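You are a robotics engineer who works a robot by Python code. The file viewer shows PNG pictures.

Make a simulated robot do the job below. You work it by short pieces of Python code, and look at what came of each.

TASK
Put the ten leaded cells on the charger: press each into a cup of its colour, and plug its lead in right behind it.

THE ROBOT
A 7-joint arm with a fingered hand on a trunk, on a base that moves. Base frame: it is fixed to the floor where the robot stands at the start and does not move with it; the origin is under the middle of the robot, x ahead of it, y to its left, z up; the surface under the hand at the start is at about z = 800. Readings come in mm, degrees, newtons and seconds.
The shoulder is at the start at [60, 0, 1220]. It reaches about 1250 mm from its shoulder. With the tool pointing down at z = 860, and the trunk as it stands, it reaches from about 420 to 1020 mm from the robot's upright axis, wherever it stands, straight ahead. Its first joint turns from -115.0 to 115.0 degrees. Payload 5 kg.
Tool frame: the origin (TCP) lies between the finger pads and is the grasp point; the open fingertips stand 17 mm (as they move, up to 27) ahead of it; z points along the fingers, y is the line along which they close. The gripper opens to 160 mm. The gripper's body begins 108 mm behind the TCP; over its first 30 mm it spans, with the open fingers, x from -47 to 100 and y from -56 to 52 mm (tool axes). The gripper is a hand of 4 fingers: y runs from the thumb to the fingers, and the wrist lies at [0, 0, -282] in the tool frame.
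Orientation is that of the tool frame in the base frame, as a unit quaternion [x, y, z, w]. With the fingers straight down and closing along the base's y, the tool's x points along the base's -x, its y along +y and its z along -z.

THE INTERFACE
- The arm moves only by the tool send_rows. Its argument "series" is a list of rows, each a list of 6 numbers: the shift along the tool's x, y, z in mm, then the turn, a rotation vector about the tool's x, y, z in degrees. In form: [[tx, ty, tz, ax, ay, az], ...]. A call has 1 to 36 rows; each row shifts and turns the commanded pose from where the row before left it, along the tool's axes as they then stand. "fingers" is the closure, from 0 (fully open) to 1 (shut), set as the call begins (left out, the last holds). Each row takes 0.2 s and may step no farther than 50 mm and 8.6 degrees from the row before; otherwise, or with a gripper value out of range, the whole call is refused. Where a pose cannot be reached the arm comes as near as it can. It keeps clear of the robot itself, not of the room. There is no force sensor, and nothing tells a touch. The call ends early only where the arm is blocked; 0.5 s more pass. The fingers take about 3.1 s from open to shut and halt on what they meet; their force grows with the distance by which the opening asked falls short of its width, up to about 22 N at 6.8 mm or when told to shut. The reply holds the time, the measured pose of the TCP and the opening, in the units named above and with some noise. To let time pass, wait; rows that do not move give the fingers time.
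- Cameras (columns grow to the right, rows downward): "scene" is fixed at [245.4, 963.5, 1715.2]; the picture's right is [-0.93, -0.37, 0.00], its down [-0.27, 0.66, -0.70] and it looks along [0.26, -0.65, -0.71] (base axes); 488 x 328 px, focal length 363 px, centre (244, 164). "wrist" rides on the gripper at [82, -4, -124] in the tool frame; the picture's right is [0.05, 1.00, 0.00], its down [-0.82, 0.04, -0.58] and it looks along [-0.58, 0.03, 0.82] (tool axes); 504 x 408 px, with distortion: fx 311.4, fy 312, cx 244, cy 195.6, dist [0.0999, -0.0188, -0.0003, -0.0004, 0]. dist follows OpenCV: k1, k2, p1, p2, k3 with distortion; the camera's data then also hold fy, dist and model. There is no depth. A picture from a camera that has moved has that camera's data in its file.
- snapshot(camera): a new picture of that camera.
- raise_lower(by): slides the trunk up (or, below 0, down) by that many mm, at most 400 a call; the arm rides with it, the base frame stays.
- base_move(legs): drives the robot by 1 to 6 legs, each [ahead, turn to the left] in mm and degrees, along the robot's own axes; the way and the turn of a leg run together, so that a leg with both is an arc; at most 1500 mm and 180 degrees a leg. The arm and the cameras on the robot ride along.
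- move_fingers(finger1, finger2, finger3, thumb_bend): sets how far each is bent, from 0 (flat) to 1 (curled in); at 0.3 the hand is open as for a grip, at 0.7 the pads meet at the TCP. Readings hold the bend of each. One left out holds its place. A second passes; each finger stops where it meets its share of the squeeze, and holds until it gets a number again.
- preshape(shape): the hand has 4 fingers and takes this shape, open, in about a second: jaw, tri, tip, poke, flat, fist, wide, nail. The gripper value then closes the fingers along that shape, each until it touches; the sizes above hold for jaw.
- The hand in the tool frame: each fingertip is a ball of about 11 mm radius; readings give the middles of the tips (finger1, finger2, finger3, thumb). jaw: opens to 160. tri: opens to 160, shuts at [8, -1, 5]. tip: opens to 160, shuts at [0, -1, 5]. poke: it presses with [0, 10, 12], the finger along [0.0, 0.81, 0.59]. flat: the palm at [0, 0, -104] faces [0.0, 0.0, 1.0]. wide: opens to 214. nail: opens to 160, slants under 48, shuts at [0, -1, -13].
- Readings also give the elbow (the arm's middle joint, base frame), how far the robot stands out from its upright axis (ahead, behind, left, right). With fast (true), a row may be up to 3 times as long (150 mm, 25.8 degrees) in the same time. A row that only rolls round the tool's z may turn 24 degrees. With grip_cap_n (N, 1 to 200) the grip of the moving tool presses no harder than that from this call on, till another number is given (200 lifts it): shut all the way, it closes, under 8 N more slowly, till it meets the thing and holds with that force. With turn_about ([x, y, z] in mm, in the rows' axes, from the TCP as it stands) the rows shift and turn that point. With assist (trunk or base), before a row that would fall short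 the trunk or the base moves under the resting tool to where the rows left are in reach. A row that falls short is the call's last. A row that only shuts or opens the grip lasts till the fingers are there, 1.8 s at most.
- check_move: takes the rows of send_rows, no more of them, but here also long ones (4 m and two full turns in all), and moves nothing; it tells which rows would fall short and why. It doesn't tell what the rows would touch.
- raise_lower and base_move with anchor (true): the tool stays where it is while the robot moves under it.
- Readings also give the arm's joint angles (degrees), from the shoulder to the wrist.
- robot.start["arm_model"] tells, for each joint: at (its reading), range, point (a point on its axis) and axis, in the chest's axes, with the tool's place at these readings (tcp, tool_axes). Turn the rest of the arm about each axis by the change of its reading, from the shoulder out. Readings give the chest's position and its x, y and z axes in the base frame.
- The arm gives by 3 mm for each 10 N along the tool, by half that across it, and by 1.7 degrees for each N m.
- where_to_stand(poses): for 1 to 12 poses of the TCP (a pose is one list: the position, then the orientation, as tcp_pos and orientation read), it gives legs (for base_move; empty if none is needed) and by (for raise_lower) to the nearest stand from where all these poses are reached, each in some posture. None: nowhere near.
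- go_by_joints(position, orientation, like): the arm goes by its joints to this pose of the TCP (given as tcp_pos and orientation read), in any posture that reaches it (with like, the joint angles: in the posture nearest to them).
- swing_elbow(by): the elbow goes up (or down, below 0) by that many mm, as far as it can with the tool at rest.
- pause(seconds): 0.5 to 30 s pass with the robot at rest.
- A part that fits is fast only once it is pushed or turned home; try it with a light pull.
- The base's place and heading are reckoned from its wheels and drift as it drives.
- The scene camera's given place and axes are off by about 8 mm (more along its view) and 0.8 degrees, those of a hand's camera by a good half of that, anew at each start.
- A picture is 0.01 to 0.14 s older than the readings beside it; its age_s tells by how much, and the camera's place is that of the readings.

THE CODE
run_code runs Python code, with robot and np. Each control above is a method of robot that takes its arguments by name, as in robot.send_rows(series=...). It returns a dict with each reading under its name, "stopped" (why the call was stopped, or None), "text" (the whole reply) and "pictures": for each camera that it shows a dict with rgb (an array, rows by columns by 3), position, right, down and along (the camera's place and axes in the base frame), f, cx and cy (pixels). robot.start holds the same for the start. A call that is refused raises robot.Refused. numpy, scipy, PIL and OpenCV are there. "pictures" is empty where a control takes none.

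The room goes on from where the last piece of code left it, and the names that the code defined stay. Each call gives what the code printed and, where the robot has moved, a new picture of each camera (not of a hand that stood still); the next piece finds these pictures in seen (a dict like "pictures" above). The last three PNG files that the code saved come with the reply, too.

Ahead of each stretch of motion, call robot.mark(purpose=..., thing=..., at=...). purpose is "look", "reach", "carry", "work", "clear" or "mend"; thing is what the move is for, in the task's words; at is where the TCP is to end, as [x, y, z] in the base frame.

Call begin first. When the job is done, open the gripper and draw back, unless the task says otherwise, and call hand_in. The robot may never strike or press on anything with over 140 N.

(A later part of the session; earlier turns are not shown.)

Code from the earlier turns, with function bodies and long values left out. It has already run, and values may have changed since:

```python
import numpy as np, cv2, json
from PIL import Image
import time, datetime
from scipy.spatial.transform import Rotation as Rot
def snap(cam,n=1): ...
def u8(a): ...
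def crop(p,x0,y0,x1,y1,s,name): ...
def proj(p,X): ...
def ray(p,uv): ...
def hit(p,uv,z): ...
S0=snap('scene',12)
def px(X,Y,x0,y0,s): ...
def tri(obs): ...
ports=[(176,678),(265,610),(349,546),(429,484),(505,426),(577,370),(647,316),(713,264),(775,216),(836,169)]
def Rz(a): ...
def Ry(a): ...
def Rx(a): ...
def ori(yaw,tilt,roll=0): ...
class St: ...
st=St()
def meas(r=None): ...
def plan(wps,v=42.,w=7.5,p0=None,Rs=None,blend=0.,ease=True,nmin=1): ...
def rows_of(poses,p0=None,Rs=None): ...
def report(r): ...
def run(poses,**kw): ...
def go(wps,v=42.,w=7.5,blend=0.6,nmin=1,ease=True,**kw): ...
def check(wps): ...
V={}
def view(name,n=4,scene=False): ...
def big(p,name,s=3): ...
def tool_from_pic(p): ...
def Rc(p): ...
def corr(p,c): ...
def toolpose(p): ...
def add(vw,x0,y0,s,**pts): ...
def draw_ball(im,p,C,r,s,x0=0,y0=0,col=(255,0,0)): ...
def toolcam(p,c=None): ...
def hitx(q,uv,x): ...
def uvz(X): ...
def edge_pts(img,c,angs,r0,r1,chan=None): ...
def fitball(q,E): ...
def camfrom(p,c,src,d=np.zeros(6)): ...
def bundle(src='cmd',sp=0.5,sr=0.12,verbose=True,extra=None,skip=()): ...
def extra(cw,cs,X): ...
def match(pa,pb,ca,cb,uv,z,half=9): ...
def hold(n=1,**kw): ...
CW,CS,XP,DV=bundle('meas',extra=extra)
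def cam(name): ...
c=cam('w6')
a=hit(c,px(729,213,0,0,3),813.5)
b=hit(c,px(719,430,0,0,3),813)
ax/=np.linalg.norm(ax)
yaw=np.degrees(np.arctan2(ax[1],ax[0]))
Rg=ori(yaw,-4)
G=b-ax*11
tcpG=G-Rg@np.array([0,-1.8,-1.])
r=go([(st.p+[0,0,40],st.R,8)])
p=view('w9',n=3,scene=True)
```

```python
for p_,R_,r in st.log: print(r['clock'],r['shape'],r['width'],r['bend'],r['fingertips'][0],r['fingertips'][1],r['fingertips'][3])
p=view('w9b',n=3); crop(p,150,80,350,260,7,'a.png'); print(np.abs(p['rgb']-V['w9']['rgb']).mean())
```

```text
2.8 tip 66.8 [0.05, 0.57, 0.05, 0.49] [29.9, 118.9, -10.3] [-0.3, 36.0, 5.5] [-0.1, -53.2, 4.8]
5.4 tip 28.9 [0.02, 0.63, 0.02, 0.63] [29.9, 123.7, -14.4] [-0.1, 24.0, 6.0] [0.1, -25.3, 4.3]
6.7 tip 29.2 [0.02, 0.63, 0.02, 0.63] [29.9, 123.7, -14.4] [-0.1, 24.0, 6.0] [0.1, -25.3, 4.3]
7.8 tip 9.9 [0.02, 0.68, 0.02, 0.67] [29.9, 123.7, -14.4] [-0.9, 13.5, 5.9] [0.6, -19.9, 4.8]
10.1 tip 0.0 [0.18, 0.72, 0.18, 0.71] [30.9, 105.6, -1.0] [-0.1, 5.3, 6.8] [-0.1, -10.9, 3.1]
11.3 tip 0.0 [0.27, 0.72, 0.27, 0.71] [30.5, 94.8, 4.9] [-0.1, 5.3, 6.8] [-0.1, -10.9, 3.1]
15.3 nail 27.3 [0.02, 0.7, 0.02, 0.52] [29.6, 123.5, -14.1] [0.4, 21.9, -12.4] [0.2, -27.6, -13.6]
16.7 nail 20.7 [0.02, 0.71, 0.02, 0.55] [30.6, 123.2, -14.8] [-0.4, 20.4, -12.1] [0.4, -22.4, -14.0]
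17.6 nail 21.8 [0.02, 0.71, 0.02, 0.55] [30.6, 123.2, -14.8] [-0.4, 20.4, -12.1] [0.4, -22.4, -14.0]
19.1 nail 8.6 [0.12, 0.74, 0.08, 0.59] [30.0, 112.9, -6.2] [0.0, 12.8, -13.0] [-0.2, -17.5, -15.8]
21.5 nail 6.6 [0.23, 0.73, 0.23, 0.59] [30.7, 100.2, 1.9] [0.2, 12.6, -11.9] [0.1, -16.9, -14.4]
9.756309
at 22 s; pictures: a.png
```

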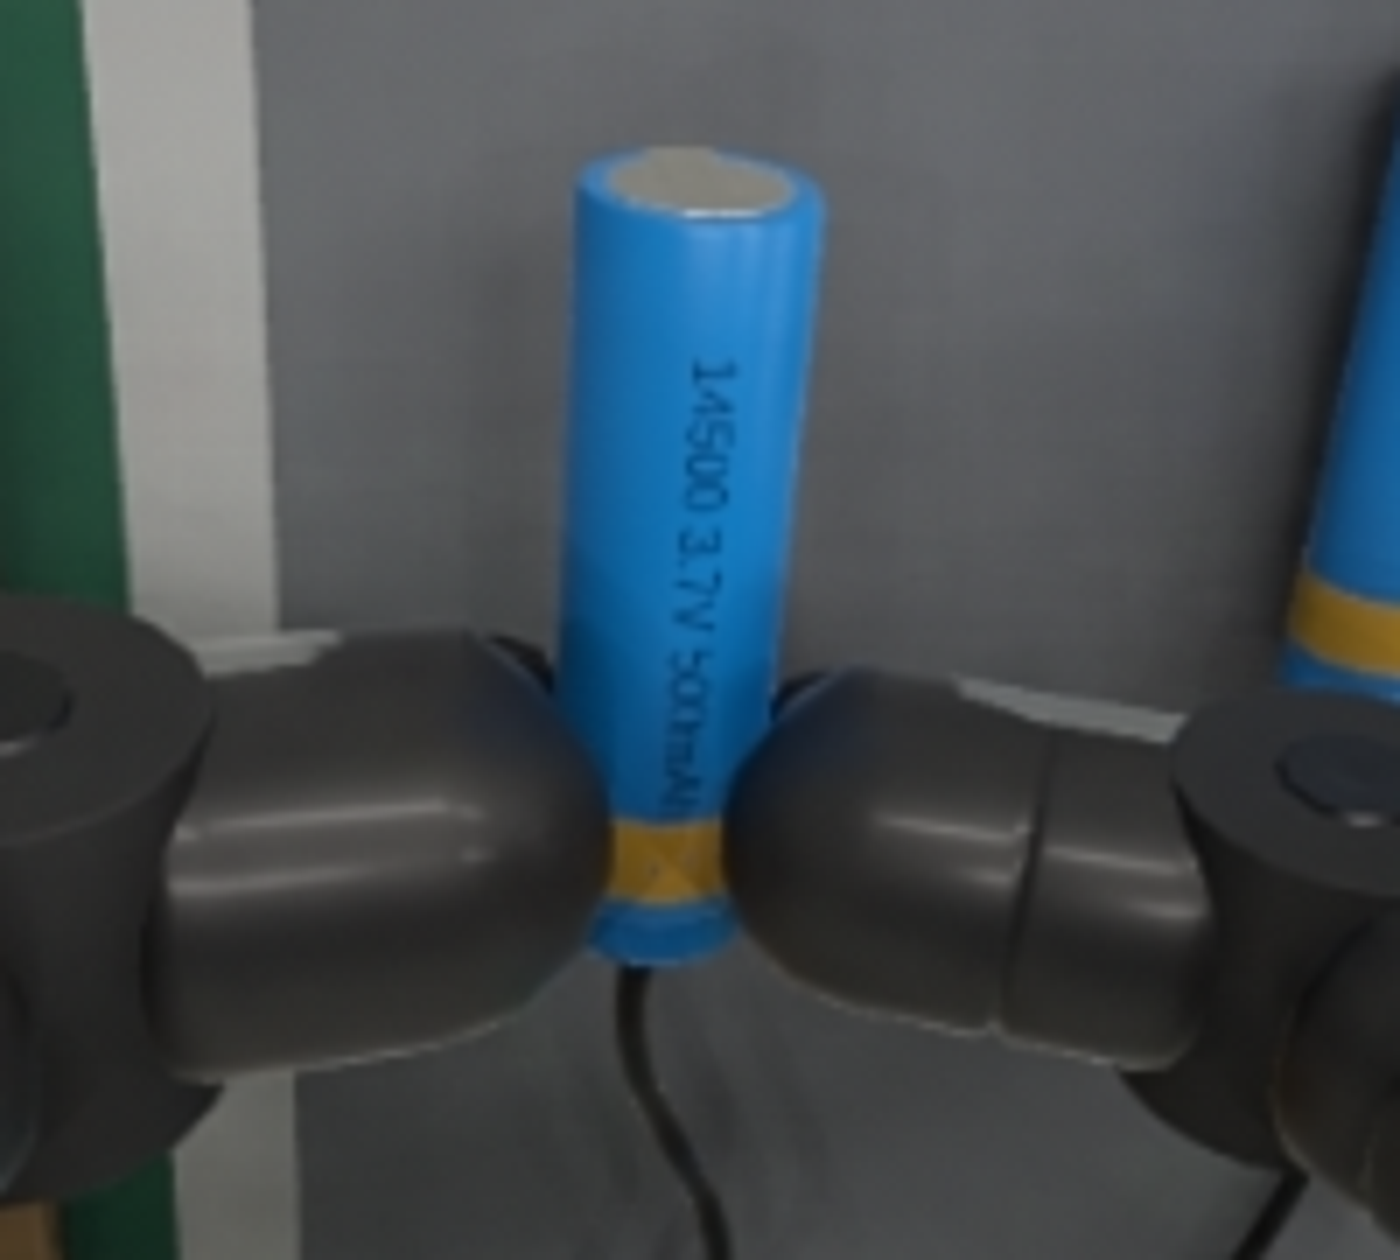

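```python
O=XP['cup10'].copy(); O[2]=0; PSI=np.degrees(np.arctan2(*(XP['port7']-XP['port10'])[[0,1]]))*-1; print(PSI)
def W(v,u,z): return O+Rz(PSI)@np.array([v,u,z],float)
def U(X): return (np.asarray(X)-O)@Rz(PSI)
ps=corr(S0,CS)
for n,a,b in [('A',(1200,410),(1278,462)),('B',(1137,473),(1216,527)),('C',(1070,538),(1150,594)),('D',(884,510),(806,457)),('E',(932,673),(1018,738)),('F',(840,760),(925,822))]:
    print(n,U(hit(ps,px(*a,60,150,6),807)),U(hit(ps,px(*b,60,150,6),807)))
print('ports',U(np.array([hit(ps,px(*s,60,150,6),835) for s in ports])))
print('table left',U(hit(ps,px(80,695,0,0,3),800)),U(hit(ps,px(330,975,0,0,3),800)),'front',U(hit(ps,px(570,980,0,0,3),800)),'sign',U(hit(ps,px(228,552,60,150,6),800)))
robot.mark(purpose='mend',thing='blue leaded cell (set down to grip it the other way round)',at=list(map(float,W(-192,375,801))))
r=go([(W(-185,-10,900),ori(PSI,0)),(W(-150,180,960),ori(PSI,0)),(W(-130,345,960),ori(PSI,0))],v=36,blend=1.2,fingers=0.98); print(r['fingertips'],r['bend'])
time.sleep(0.5)
p=view('w10',n=3,scene=True); big(p,'a.png'); crop(p['scene'],90,150,230,290,9,'b.png')
```

```text
-18.209112869382956
A [-180.65  -18.77  807.  ] [-230.95  -18.85  807.  ]
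B [-180.86   32.62  807.  ] [-231.01   32.13  807.  ]
C [-180.32   83.65  807.  ] [-230.31   82.69  807.  ]
D [-99.38 131.07 807.  ] [-47.02 133.75 807.  ]
E [-179.68  181.46  807.  ] [-232.33  180.2   807.  ]
F [-178.25  240.4   807.  ] [-228.03  237.14  807.  ]
ports [[ 65.47 414.56 835.  ]
 [ 64.93 368.11 835.  ]
 [ 64.3  322.1  835.  ]
 [ 64.17 275.72 835.  ]
 [ 63.61 229.85 835.  ]
 [ 63.57 183.92 835.  ]
 [ 63.31 137.37 835.  ]
 [ 63.61  90.97 835.  ]
 [ 63.46  45.86 835.  ]
 [ 63.18  -0.32 835.  ]]
table left [325.84 471.45 800.  ] [-97.98 474.   800.  ] front [-251.79  348.95  800.  ] sign [132.03 353.92 800.  ]
t 24.8 stop None tcp [613.1 634.6 961.2] err [ 0.49 -1.09  1.2 ] rot err [ 0.28  0.3  -0.04] w 6.5 J [-50.7, 55.8, -3.2, 68.2, 3.2, 56.4, -24.7]
[[30.7, 100.2, 1.9], [0.2, 12.6, -11.9], [-29.8, 99.9, 1.6], [0.1, -16.9, -14.4]] [0.23, 0.73, 0.23, 0.59]
at 25 s; pictures: scene, wrist, a.png, b.png
```

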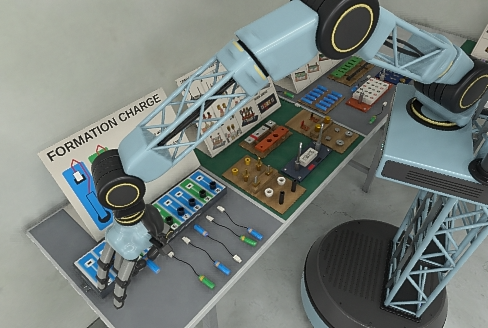

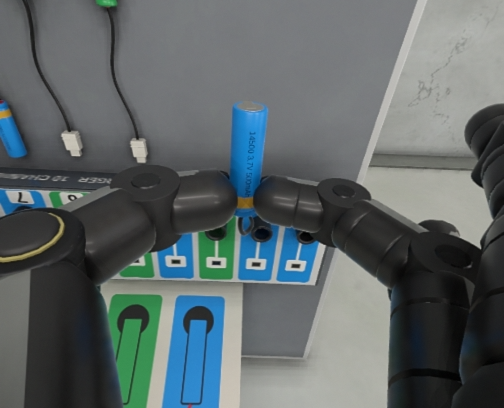

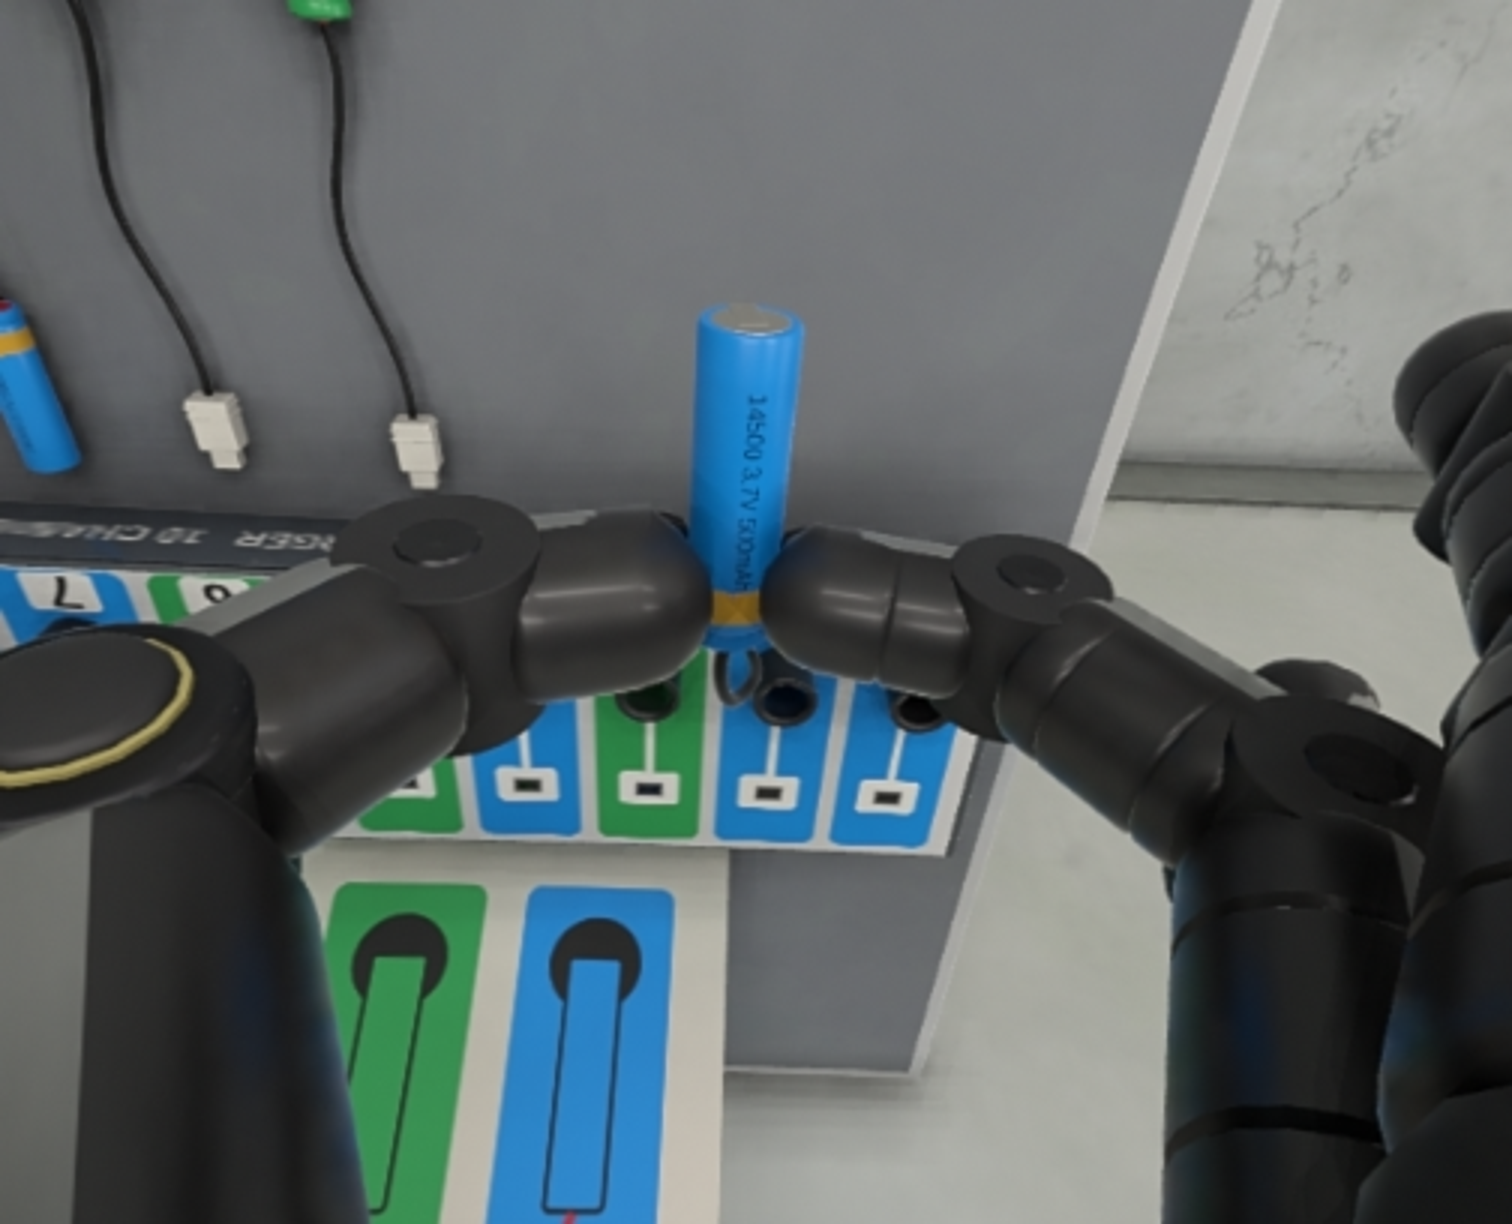

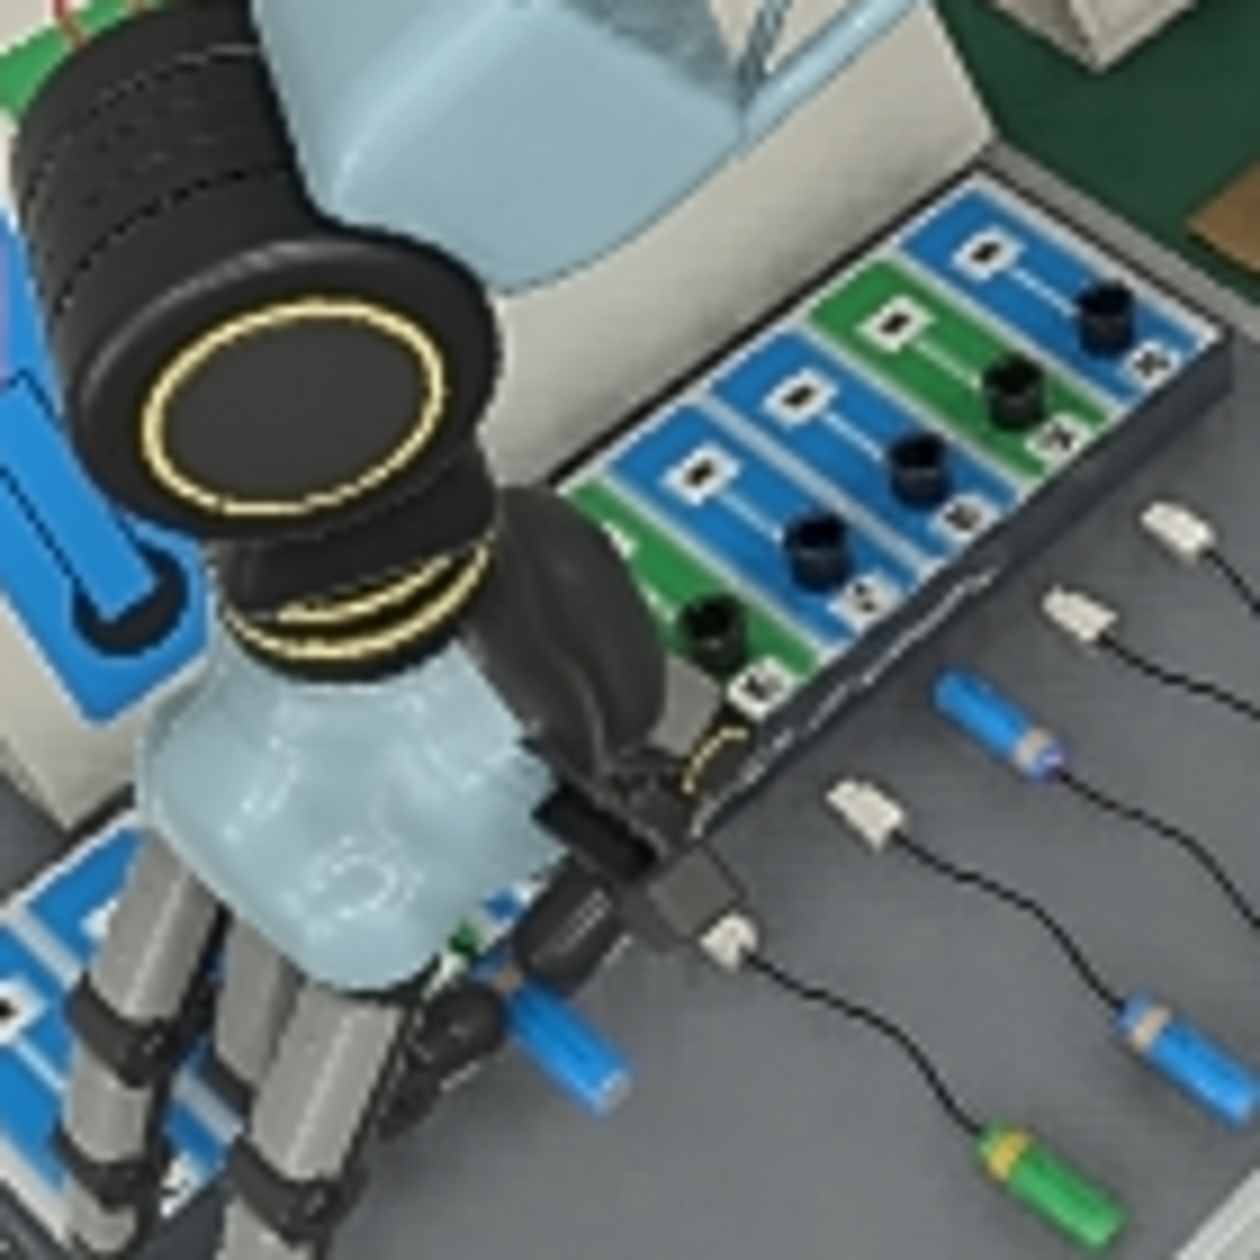

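```python
r=go([(W(-125,380,915),ori(PSI,0)),(W(-172,383,850),ori(PSI,0)),(W(-190,383,818),ori(PSI,0),20)],v=30,blend=1.0); print(r['fingertips'],r['bend'])
r=robot.move_fingers(finger1=0.,finger3=0.); st.last=r; print(r['fingertips'],r['bend'],r['width'],r['shape'],r['clock'])
p=view('w11',n=3,scene=True); big(p,'a.png'); crop(p['scene'],90,190,230,328,9,'b.png')
```

```text
t 27.1 stop None tcp [567.3 690.6 819.9] err [-0.19  0.06  1.9 ] rot err [ 0.15  0.21 -0.04] w 6.5 J [-54.9, 68.0, -2.3, 62.6, 2.9, 49.7, -19.8]
[[30.7, 100.2, 1.9], [0.2, 12.6, -11.9], [-29.8, 99.9, 1.6], [0.1, -16.9, -14.4]] [0.23, 0.73, 0.23, 0.59]
[[29.8, 109.4, -2.6], [0.2, 12.6, -11.9], [-29.5, 109.0, -2.4], [-0.1, -16.0, -12.9]] [0.15, 0.73, 0.15, 0.59] 115.0 fingers 28.1
at 28 s; pictures: scene, wrist, a.png, b.png
```

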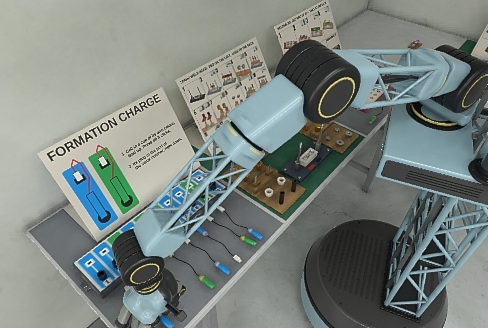

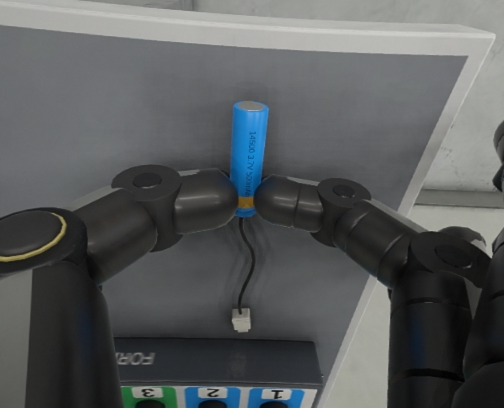

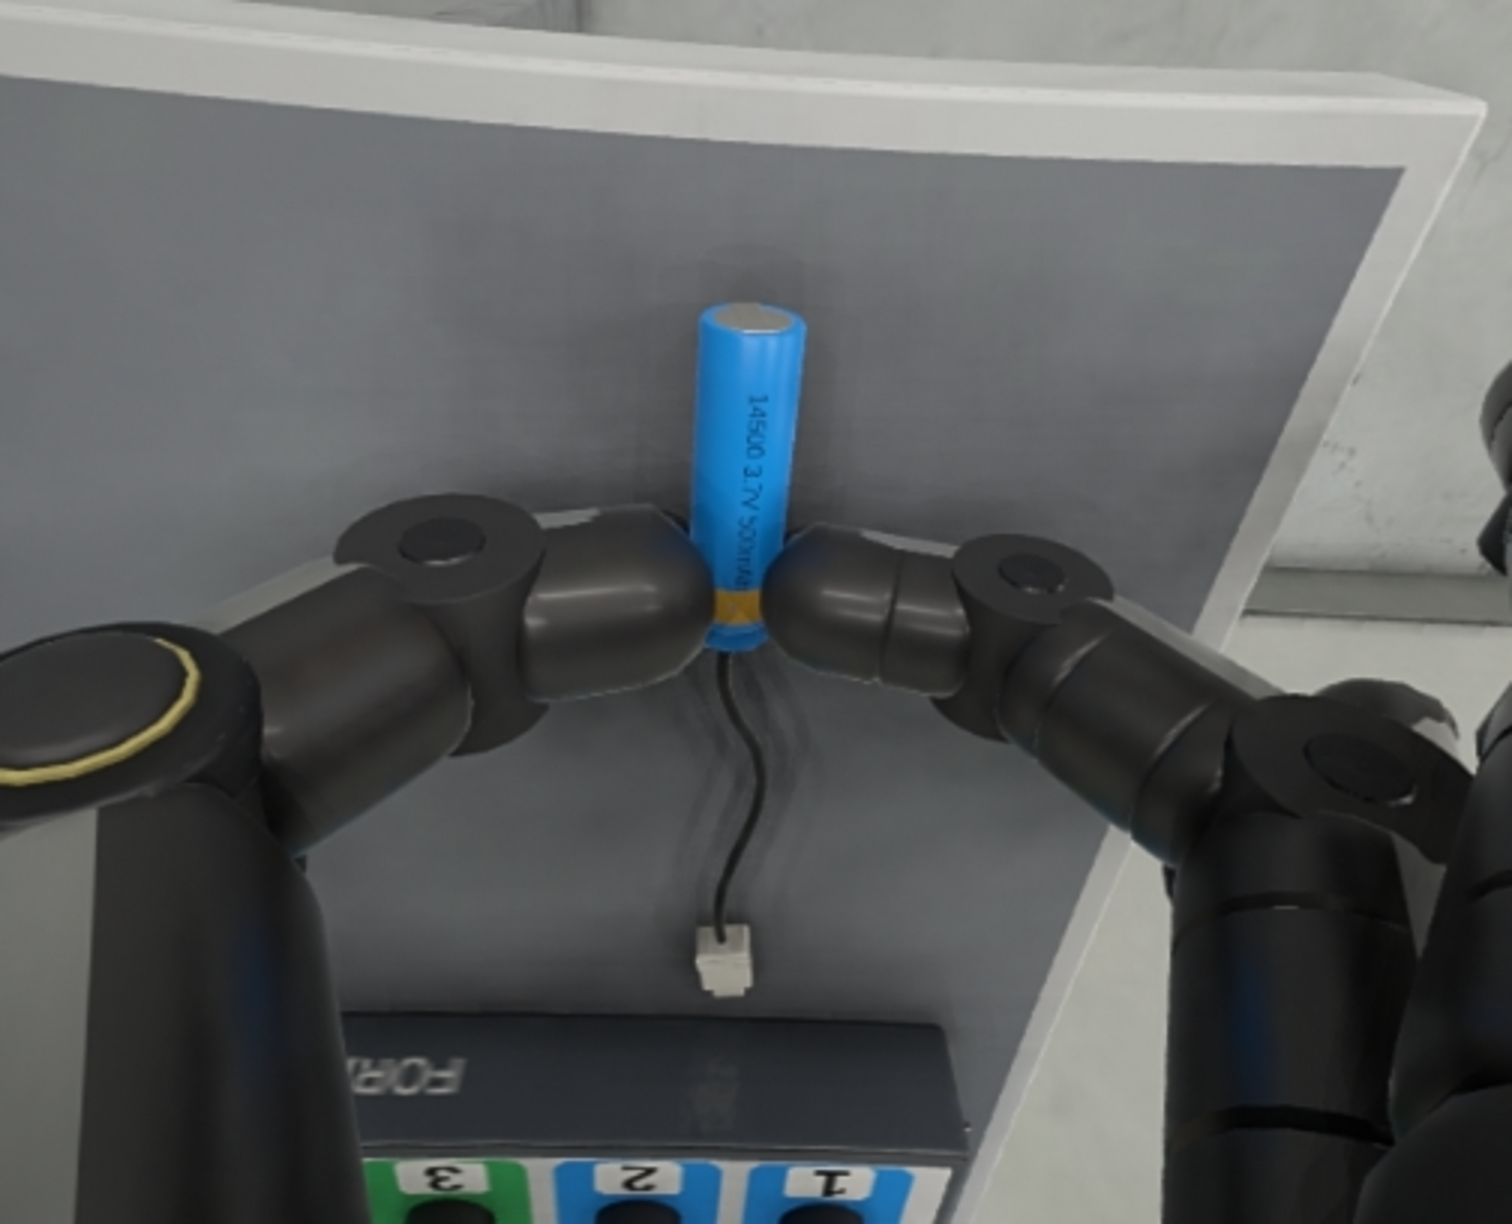

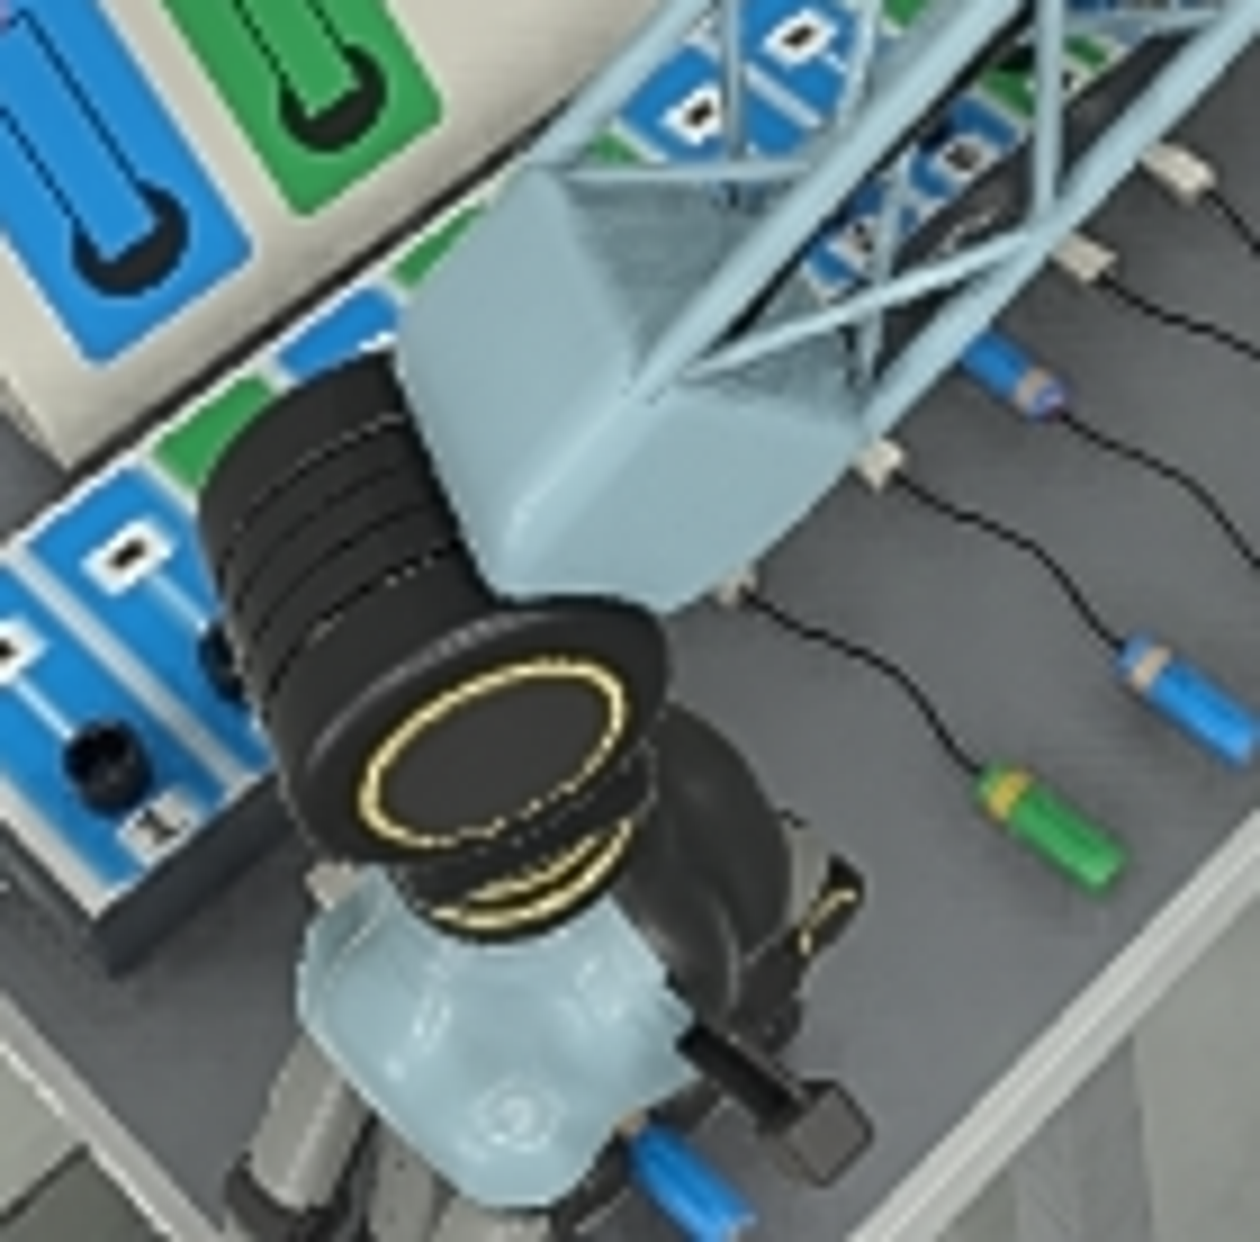

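```python
r=go([(W(-191,383,802),ori(PSI,-2),8)]); print(r['fingertips'],r['bend'])
robot.mark(purpose='clear',thing='blue leaded cell',at=list(map(float,W(-191,383,845))))
r=hold(1,fingers=0.86); print(r['fingertips'],r['bend'],r['shape'])
p=view('w12',n=3); big(p,'a.png')
```

```text
t 29.2 stop None tcp [567.2 689.6 804.4] err [ 0.66 -1.25  2.4 ] rot err [ 0.1   0.07 -0.13] w 116.5 J [-53.6, 69.6, -1.0, 61.2, 3.6, 49.9, -21.0]
[[29.9, 111.2, -4.0], [0.2, 12.6, -11.9], [-30.8, 110.5, -4.9], [0.2, -17.3, -14.2]] [0.14, 0.73, 0.14, 0.59]
t 30.7 stop None tcp [566.1 690.  801.9] err [-0.44 -0.85 -0.1 ] rot err [ 0.1   0.07 -0.13] w 22.6 J [-53.6, 69.7, -1.0, 61.3, 3.6, 49.8, -21.0]
[[29.7, 124.2, -14.6], [-0.4, 21.4, -11.4], [-30.6, 119.7, -11.0], [-0.5, -24.0, -13.9]] [0.02, 0.7, 0.04, 0.55] nail
at 31 s; pictures: scene, wrist, a.png
```

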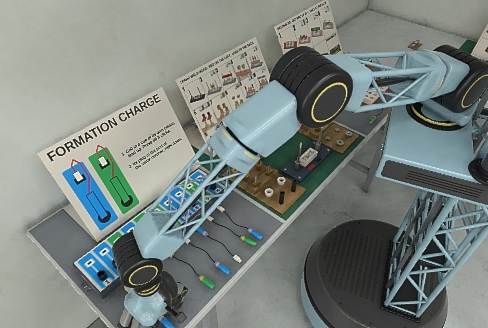

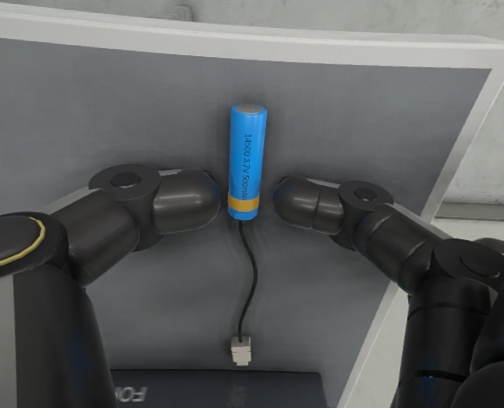

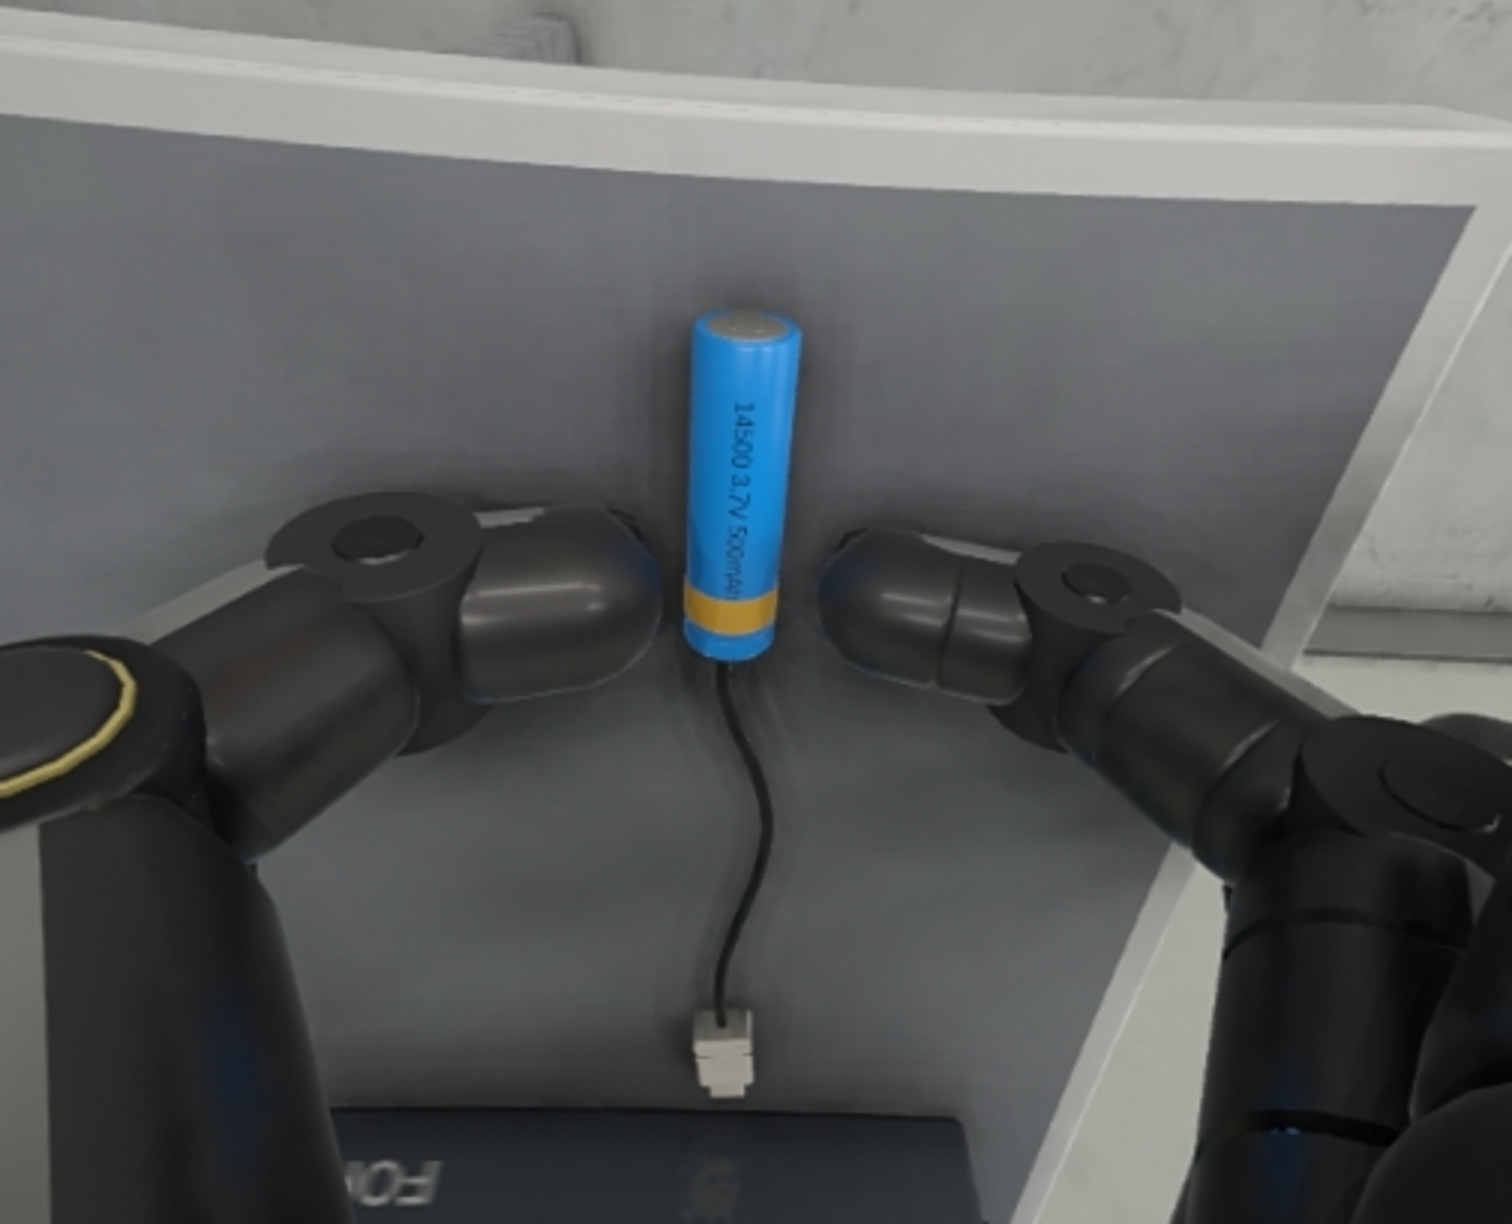

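```python
c0,c1,c6=cam('w0'),cam('w1'),cam('w6')
for n,obs in [('gold pin top',[(c0,px(965,68,0,0,3)),(c1,px(128,585,0,0,3)),(c6,px(334,990,0,0,3))]),('gold flange',[(c0,px(952,58,0,0,3)),(c1,px(180,555,0,0,3)),(c6,px(369,910,0,0,3))]),('bush top',[(c0,px(870,210,0,0,3)),(c6,px(399,997,0,0,3))]),('steel pin',[(c1,px(362,443,0,0,3)),(c6,px(346,841,0,0,3))]),('ring',[(c1,px(360,256,0,0,3)),(c6,px(55,553,0,0,3))])]:
    X,e=tri(obs); print(n,U(X),e)
def ori2(yaw,t,roll=0): return ori(yaw,t,roll)@Rz(180)
print(ori2(PSI,90))
pa=st.p+[0,0,40]
check([(pa,ori(PSI-90,0)),(pa,ori(PSI-179,0)),(W(-191,383,801),ori2(PSI,0)),(W(-150,300,960),ori2(PSI,30)),(W(-20,20,930),ori2(PSI-10,90)),(W(5,0,875),ori2(PSI,90)),(W(5,46,875),ori2(PSI-30,90)),(W(5,414,875),ori2(PSI-30,90))])
```

```text
gold pin top [ -57.23 -125.76  895.16] [array([  1.9, -20.5]), array([44.6,  2.5]), array([-43.2,  24.4])]
gold flange [ -57.5  -125.08  871.7 ] [array([  1.1, -19.8]), array([39.5,  2. ]), array([-36.7,  20.9])]
bush top [   5.09 -112.19  823.7 ] [array([-0.1, -0.2]), array([0.2, 0.2])]
steel pin [ -94.43 -102.68  868.54] [array([-0., -0.]), array([ 0., -0.])]
ring [-165.65 -102.92  903.95] [array([-32.6, -27.5]), array([53.8, 29.5])]
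[[ 0.   -0.31  0.95]
 [ 0.   -0.95 -0.31]
 [ 1.    0.   -0.  ]]
would fall short: row 5, 6, 7, 8 (row 5: the arm would meet the robot's body; short by 202.0 mm and 40.0 degrees; no clear posture reaches the last pose from here; it does with the base 300.0 mm ahead and 0.0 to the left and the trunk moved by -300.0; with assist the robot looks for a place from which the rows are in reach)
fingertips at the last pose, as now bent (base frame): [[660.0, 587.0, 906.0], [739.0, 654.0, 875.0], [666.0, 587.0, 846.0], [771.0, 685.0, 875.0]]
at 31 s; pictures: scene, wrist
```

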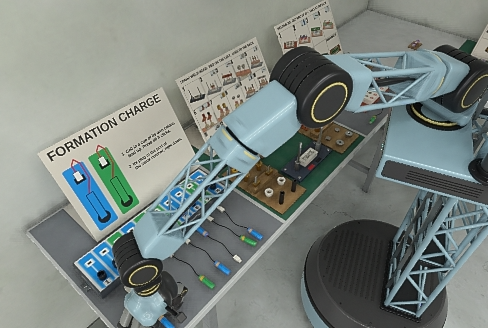

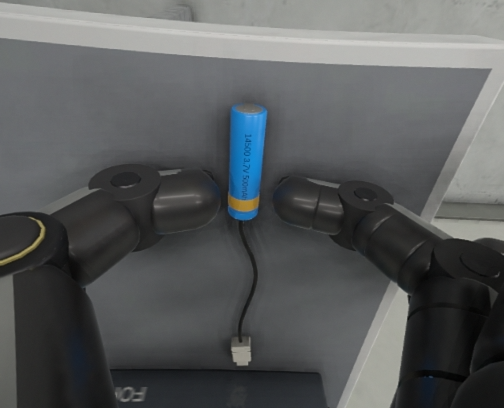

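```python
AM=robot.start['arm_model']; AQ=np.array(AM['at']); AP=np.array(AM['point']); AA=np.array(AM['axis']); AA/=np.linalg.norm(AA,axis=1)[:,None]; RNG=np.array(AM['range'])
AT=np.array(AM['tcp']); AR=np.array(AM['tool_axes']).T
def fk(q,allp=False):
    R=np.eye(3);t=np.zeros(3);pts=[];axs=[]
    for i in range(7):
        pts.append(R@AP[i]+t); axs.append(R@AA[i])
        Ri=Rot.from_rotvec(AA[i]*np.radians(q[i]-AQ[i])).as_matrix()
        t=R@(AP[i]-Ri@AP[i])+t; R=R@Ri
    if allp: return R@AT+t,R@AR,np.array(pts),np.array(axs)
    return R@AT+t,R@AR
def chest(r=None):
    r=r or st.last; return np.array(r['chest position']),np.array(r['chest axes']).T
cp,cR=chest(); q=np.array(st.last['joint angles']); a,b=fk(q); print(cp+cR@a,meas()[0])
print(np.linalg.norm(AP[3]-AP[1]),np.linalg.norm(AP[5]-AP[3]))
def ik(p,R,q0,ch=None,iters=60,mid=0.02):
    cp,cR=ch or chest(); p=cR.T@(p-cp); R=cR.T@R; q=np.array(q0,float)
    for _ in range(iters):
        a,b,P,A=fk(q,True); e=np.r_[(p-a)/300,Rot.from_matrix(R@b.T).as_rotvec()]
        J=np.vstack([np.cross(A,a-P).T/300,A.T]); Ji=J.T@np.linalg.inv(J@J.T+1e-4*np.eye(6))
        x=(q-RNG.mean(1))/(np.diff(RNG,axis=1)[:,0]/2)
        dq=np.degrees(Ji@e)+(np.eye(7)-Ji@J)@(-mid*100*x**5); dq*=min(1,10/max(1e-9,np.abs(dq).max()))
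        q=np.clip(q+dq,RNG[:,0],RNG[:,1])
    a,b,P,A=fk(q,True); return q,np.linalg.norm(p-a),np.degrees(np.linalg.norm(Rot.from_matrix(R@b.T).as_rotvec())),cp+cR@P[3]
def sim(wps,q0=None,ch=None,p0=None,Rs=None):
    q=np.array(st.last['joint angles']) if q0 is None else q0; p=st.p if p0 is None else p0; R=st.R if Rs is None else Rs
    for w_ in wps:
        for a,b in plan([w_],60,12,p0=p,Rs=R,ease=False): q,e,er,el=ik(a,b,q,ch,iters=8)
        p,R=np.asarray(w_[0],float),w_[1]; print(np.round(q),round(e,1),round(er,1),'elbow',np.round(el))
    return q
sim([(pa,ori(PSI-90,0)),(pa,ori(PSI-179,0)),(W(-191,383,801),ori2(PSI,0)),(W(-150,300,960),ori2(PSI,30)),(W(-20,20,930),ori2(PSI-10,90)),(W(5,0,875),ori2(PSI,90)),(W(5,46,875),ori2(PSI-30,90)),(W(5,414,875),ori2(PSI-30,90))])
print(U([0,0,0]))
```

```text
[567.41 690.44 801.89] [566.1 690.  801.9]
501.064566697746 462.8893280256092
[-64.  68. -20.  64.  24.  52.  59.] 0.0 0.0 elbow [ 284.  423. 1374.]
[-72.  72. -37.  64.  43.  57. 139.] 0.0 0.0 elbow [ 237.  453. 1345.]
[-71.  75. -37.  62.  45.  56. 139.] 0.0 0.0 elbow [ 242.  458. 1316.]
[-95.  67. -60.  88.  36.  42. 144.] 0.0 0.0 elbow [  61.  471. 1395.]
[-112.  126.  -77.  114.   45.   31.  171.] 77.6 7.2 elbow [-50. 386. 920.]
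[-112.  130.  -68.  117.   52.   16.  172.] 114.4 10.6 elbow [-42. 363. 890.]
[-102.  137.  -99.   90.   50.   67.  172.] 0.0 1.4 elbow [ 31. 345. 858.]
[ -64.  116. -138.   17.   52.  100.  168.] 103.0 24.2 elbow [ 287.  406. 1031.]
[-513.29 -450.29    0.  ]
at 31 s; pictures: none, as the robot has not moved
```

```python
def show(n,p,R,q0,ch=None):
    q,e,er,el=ik(p,R,q0,ch,iters=120); print(n,np.round(q),round(e,1),round(er,1),'elbow',np.round(el)); return q
for dz in (0,-150):
    ch=(chest()[0]+[0,0,dz],np.eye(3)); print('dz',dz)
    for k,phi in ((0,0),(1,25),(2,25),(4,25),(6,25)):
        show(f'ins{10-k}',W(5,46*k,875),ori2(PSI-phi,90),[-50,60,0,100,-70,-90,90],ch)
    show('pickA+',W(-191,383,801),ori2(PSI,0),[-54,70,0,60,0,50,159],ch)
    show('pickA-',W(-191,383,801),ori2(PSI,0),[-70,70,-30,60,-140,-50,-40],ch)
    for k in (0,4):
        show('plug roll0 +',W(62,46*k,855),ori(PSI,15),[-20,50,0,90,20,30,-60],ch)
        show('plug roll0 -',W(62,46*k,855),ori(PSI,15),[-40,50,-30,90,-130,-30,90],ch)
        show('plug roll180 -',W(62,46*k,855),ori2(PSI,15),[-40,50,-30,90,-130,-30,-90],ch)
ps=corr(S0,CS)
print('legs',U(hit(ps,px(1097,575,0,0,3),0)),U(hit(ps,px(640,980,0,0,3),500)))
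for n,obs in [('gold pin top',[(c0,px(965,68,0,0,3)),(c1,px(128,585,0,0,3))]),('gold flange',[(c0,px(952,58,0,0,3)),(c1,px(180,555,0,0,3))])]:
    X,e=tri(obs); print(n,U(X),e)
print(tri([(c0,px(965,68,0,0,3)),(c6,px(334,990,0,0,3))]),U(tri([(c0,px(965,68,0,0,3)),(c6,px(334,990,0,0,3))])[0]),U(tri([(c0,px(952,58,0,0,3)),(c6,px(369,910,0,0,3))])[0]))
print(U(tri([(c1,px(362,443,0,0,3)),(c6,px(346,841,0,0,3))])[0]))
```

```text
dz 0
ins10 [-50.  72.  -1. 116.  68. -92.  98.] 0.0 0.0 elbow [ 373.  375. 1337.]
ins9 [-52.  74.   1.  94.  95. -92.  78.] 0.0 0.0 elbow [ 362.  390. 1317.]
ins8 [-53.  76.   1.  87.  96. -93.  73.] 0.0 0.0 elbow [ 358.  396. 1302.]
ins6 [-53.  81.   5.  70.  94. -98.  62.] 0.0 0.0 elbow [ 357.  404. 1256.]
ins4 [ -51.   91.   17.   46.   82. -105.   46.] 0.0 0.0 elbow [ 363.  397. 1169.]
pickA+ [-66.  72. -25.  62.  31.  52. 146.] 0.0 0.0 elbow [ 274.  439. 1338.]
pickA- [ -77.   81.  -52.   62. -118.  -63.  -47.] 0.0 0.0 elbow [ 203.  478. 1275.]
plug roll0 + [-40.  48. -18. 109.   9.  13. -52.] 0.0 0.0 elbow [ 377.  247. 1521.]
plug roll0 - [ -61.   59.  -46.  109. -111.  -28.   80.] 0.0 0.0 elbow [ 305.  372. 1452.]
plug roll180 - [ -59.   58.  -44.  109. -114.  -26.  -98.] 0.0 0.0 elbow [ 311.  362. 1462.]
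plug roll0 + [-49.  58. -20.  85.   8.  30. -39.] 0.0 0.0 elbow [ 365.  326. 1450.]
plug roll0 - [ -71.   75.  -60.   85. -113.  -48.  104.] 0.0 0.0 elbow [ 258.  449. 1326.]
plug roll180 - [ -70.   74.  -58.   85. -116.  -46.  -74.] 0.0 0.0 elbow [ 264.  444. 1339.]
dz -150
ins10 [-45.  53.   4. 127.  66. -93.  89.] 0.0 0.0 elbow [ 359.  305. 1335.]
ins9 [-52.  58.   1. 104.  95. -92.  72.] 0.0 0.0 elbow [ 334.  353. 1300.]
ins8 [-53.  60.   1.  97.  96. -93.  67.] 0.0 0.0 elbow [ 331.  366. 1282.]
ins6 [-55.  66.   2.  81.  97. -96.  57.] 0.0 0.0 elbow [ 330.  389. 1237.]
ins4 [ -55.   74.    6.   61.   93. -101.   45.] 0.0 0.0 elbow [ 339.  407. 1166.]
pickA+ [-67.  61. -27.  65.  27.  60. 147.] 0.0 0.0 elbow [ 255.  412. 1281.]
pickA- [ -80.   71.  -57.   65. -123.  -71.  -46.] 0.0 0.0 elbow [ 183.  466. 1211.]
plug roll0 + [-42.  34. -21. 110.   3.  26. -48.] 0.0 0.0 elbow [ 304.  201. 1460.]
plug roll0 - [ -72.   54.  -65.  110. -120.  -43.   86.] 0.0 0.0 elbow [ 228.  382. 1350.]
plug roll180 - [ -71.   52.  -63.  110. -122.  -42.  -92.] 0.0 0.0 elbow [ 232.  372. 1361.]
plug roll0 + [-49.  46. -20.  86.   4.  40. -38.] 0.0 0.0 elbow [ 327.  285. 1386.]
plug roll0 - [ -74.   68.  -70.   86. -118.  -59.  105.] 0.0 0.0 elbow [ 227.  441. 1243.]
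plug roll180 - [ -73.   66.  -68.   86. -121.  -57.  -73.] 0.0 0.0 elbow [ 231.  434. 1257.]
legs [ -204.55 -1105.69     0.  ] [-203.16  237.27  500.  ]
gold pin top [ -59.54 -135.06  927.86] [array([  1.7, -26.4]), array([11., 17.])]
gold flange [ -59.42 -133.72  906.85] [array([  1.4, -24.2]), array([ 9.9, 15.6])]
(array([551.11, 174.49, 864.53]), [array([0.3, 0.7]), array([-0.6, -0.5])]) [ -44.3  -112.32  864.53] [ -44.86 -111.75  838.96]
[ -94.43 -102.68  868.54]
at 31 s; pictures: none, as the robot has not moved
```

```python
from scipy.ndimage import gaussian_filter
LC,DC=50.0,14.2
def cyl_outline(c,B,T,r=DC/2,n=24):
    """silhouette points of a cylinder from B (foot) to T (lead end)"""
    ax=(T-B)/np.linalg.norm(T-B); d=c['position']-B; e=d-ax*(d@ax); D=np.linalg.norm(e); e/=D; f=np.cross(ax,e)
    th=np.arccos(r/D); s=np.linspace(0,1,n)[:,None]
    L=[B+(T-B)*s+r*(np.cos(th)*e+k*np.sin(th)*f) for k in (1,-1)]
    t=np.linspace(0,2*np.pi,40)[:,None]; ring=r*(np.cos(t)*e+np.sin(t)*f)
    return L+[B+ring,T+ring]
def overlay(p,c,curves,box,s,name,gamma=1.0,balls=()):
    x0,y0,x1,y1=box
    im=np.array(Image.fromarray(u8(255*(np.clip(p['rgb'],0,255)/255)**gamma)[y0:y1,x0:x1]).resize(((x1-x0)*s,(y1-y0)*s),Image.BICUBIC))
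    for cv in curves:
        uv=(proj(c,cv)-[x0,y0]+.5)*s-.5; cv2.polylines(im,[np.round(uv*16).astype(np.int32)],False,(255,0,0),1,cv2.LINE_AA,4)
    for C,r in balls: draw_ball(im,c,C,r,s,x0,y0,(255,255,0))
    Image.fromarray(im).save(name)
c=cam('w12')
B=hit(c,px(747,328,0,0,3),807.1); T=hit(c,px(729,634,0,0,3),807.1); print(U(B),U(T),np.linalg.norm(T-B))
ax=(T-B)/np.linalg.norm(T-B); T=B+ax*LC
overlay(V['w12'],c,cyl_outline(c,B,T),(190,85,310,235),7,'b.png')
yaw=np.degrees(np.arctan2(ax[1],ax[0])); print(yaw)
Rg=ori2(yaw,0); G=T-ax*8; G[2]=801.2; tcpG=G-Rg@np.array([0,-1.5,0])
robot.mark(purpose='reach',thing='blue leaded cell',at=list(map(float,tcpG)))
up=np.r_[tcpG[:2],838]
ps_=plan([(up,ori(yaw,0))],v=18)
ps_+=[(up,ori(yaw-a,0)) for a in np.cumsum([12,22,23,23,23,23,22,20,12])]
ps_+=plan([(tcpG+[0,0,9],Rg)],v=14,p0=up,Rs=Rg)
print(robot.check_move(series=rows_of(ps_))['text'])
r=run(ps_); print(r['fingertips'])
p=view('w13',n=3); c=cam('w13'); overlay(p,c,cyl_outline(c,B,T),(0,0,504,408),3,'a.png')
```

```text
[-228.52  380.04  807.1 ] [-179.22  380.44  807.1 ] 49.30364463389362
-17.738477086892154
every row is in reach
fingertips at the last pose, as now bent (base frame): [[560.0, 558.0, 826.0], [563.0, 665.0, 823.0], [504.0, 580.0, 822.0], [577.0, 708.0, 825.0]]
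t 34.6 stop None tcp [569.6 685.2 809.7] err [ 0.08 -0.33 -0.5 ] rot err [-0.37 -0.17  0.09] w 22.7 J [-71.3, 74.4, -37.4, 62.7, 44.6, 56.5, 138.6]
[[29.5, 123.7, -14.3], [-0.4, 21.4, -11.4], [-30.1, 125.3, -15.0], [-0.5, -24.0, -13.9]]
at 35 s; pictures: scene, wrist, b.png, a.png
```

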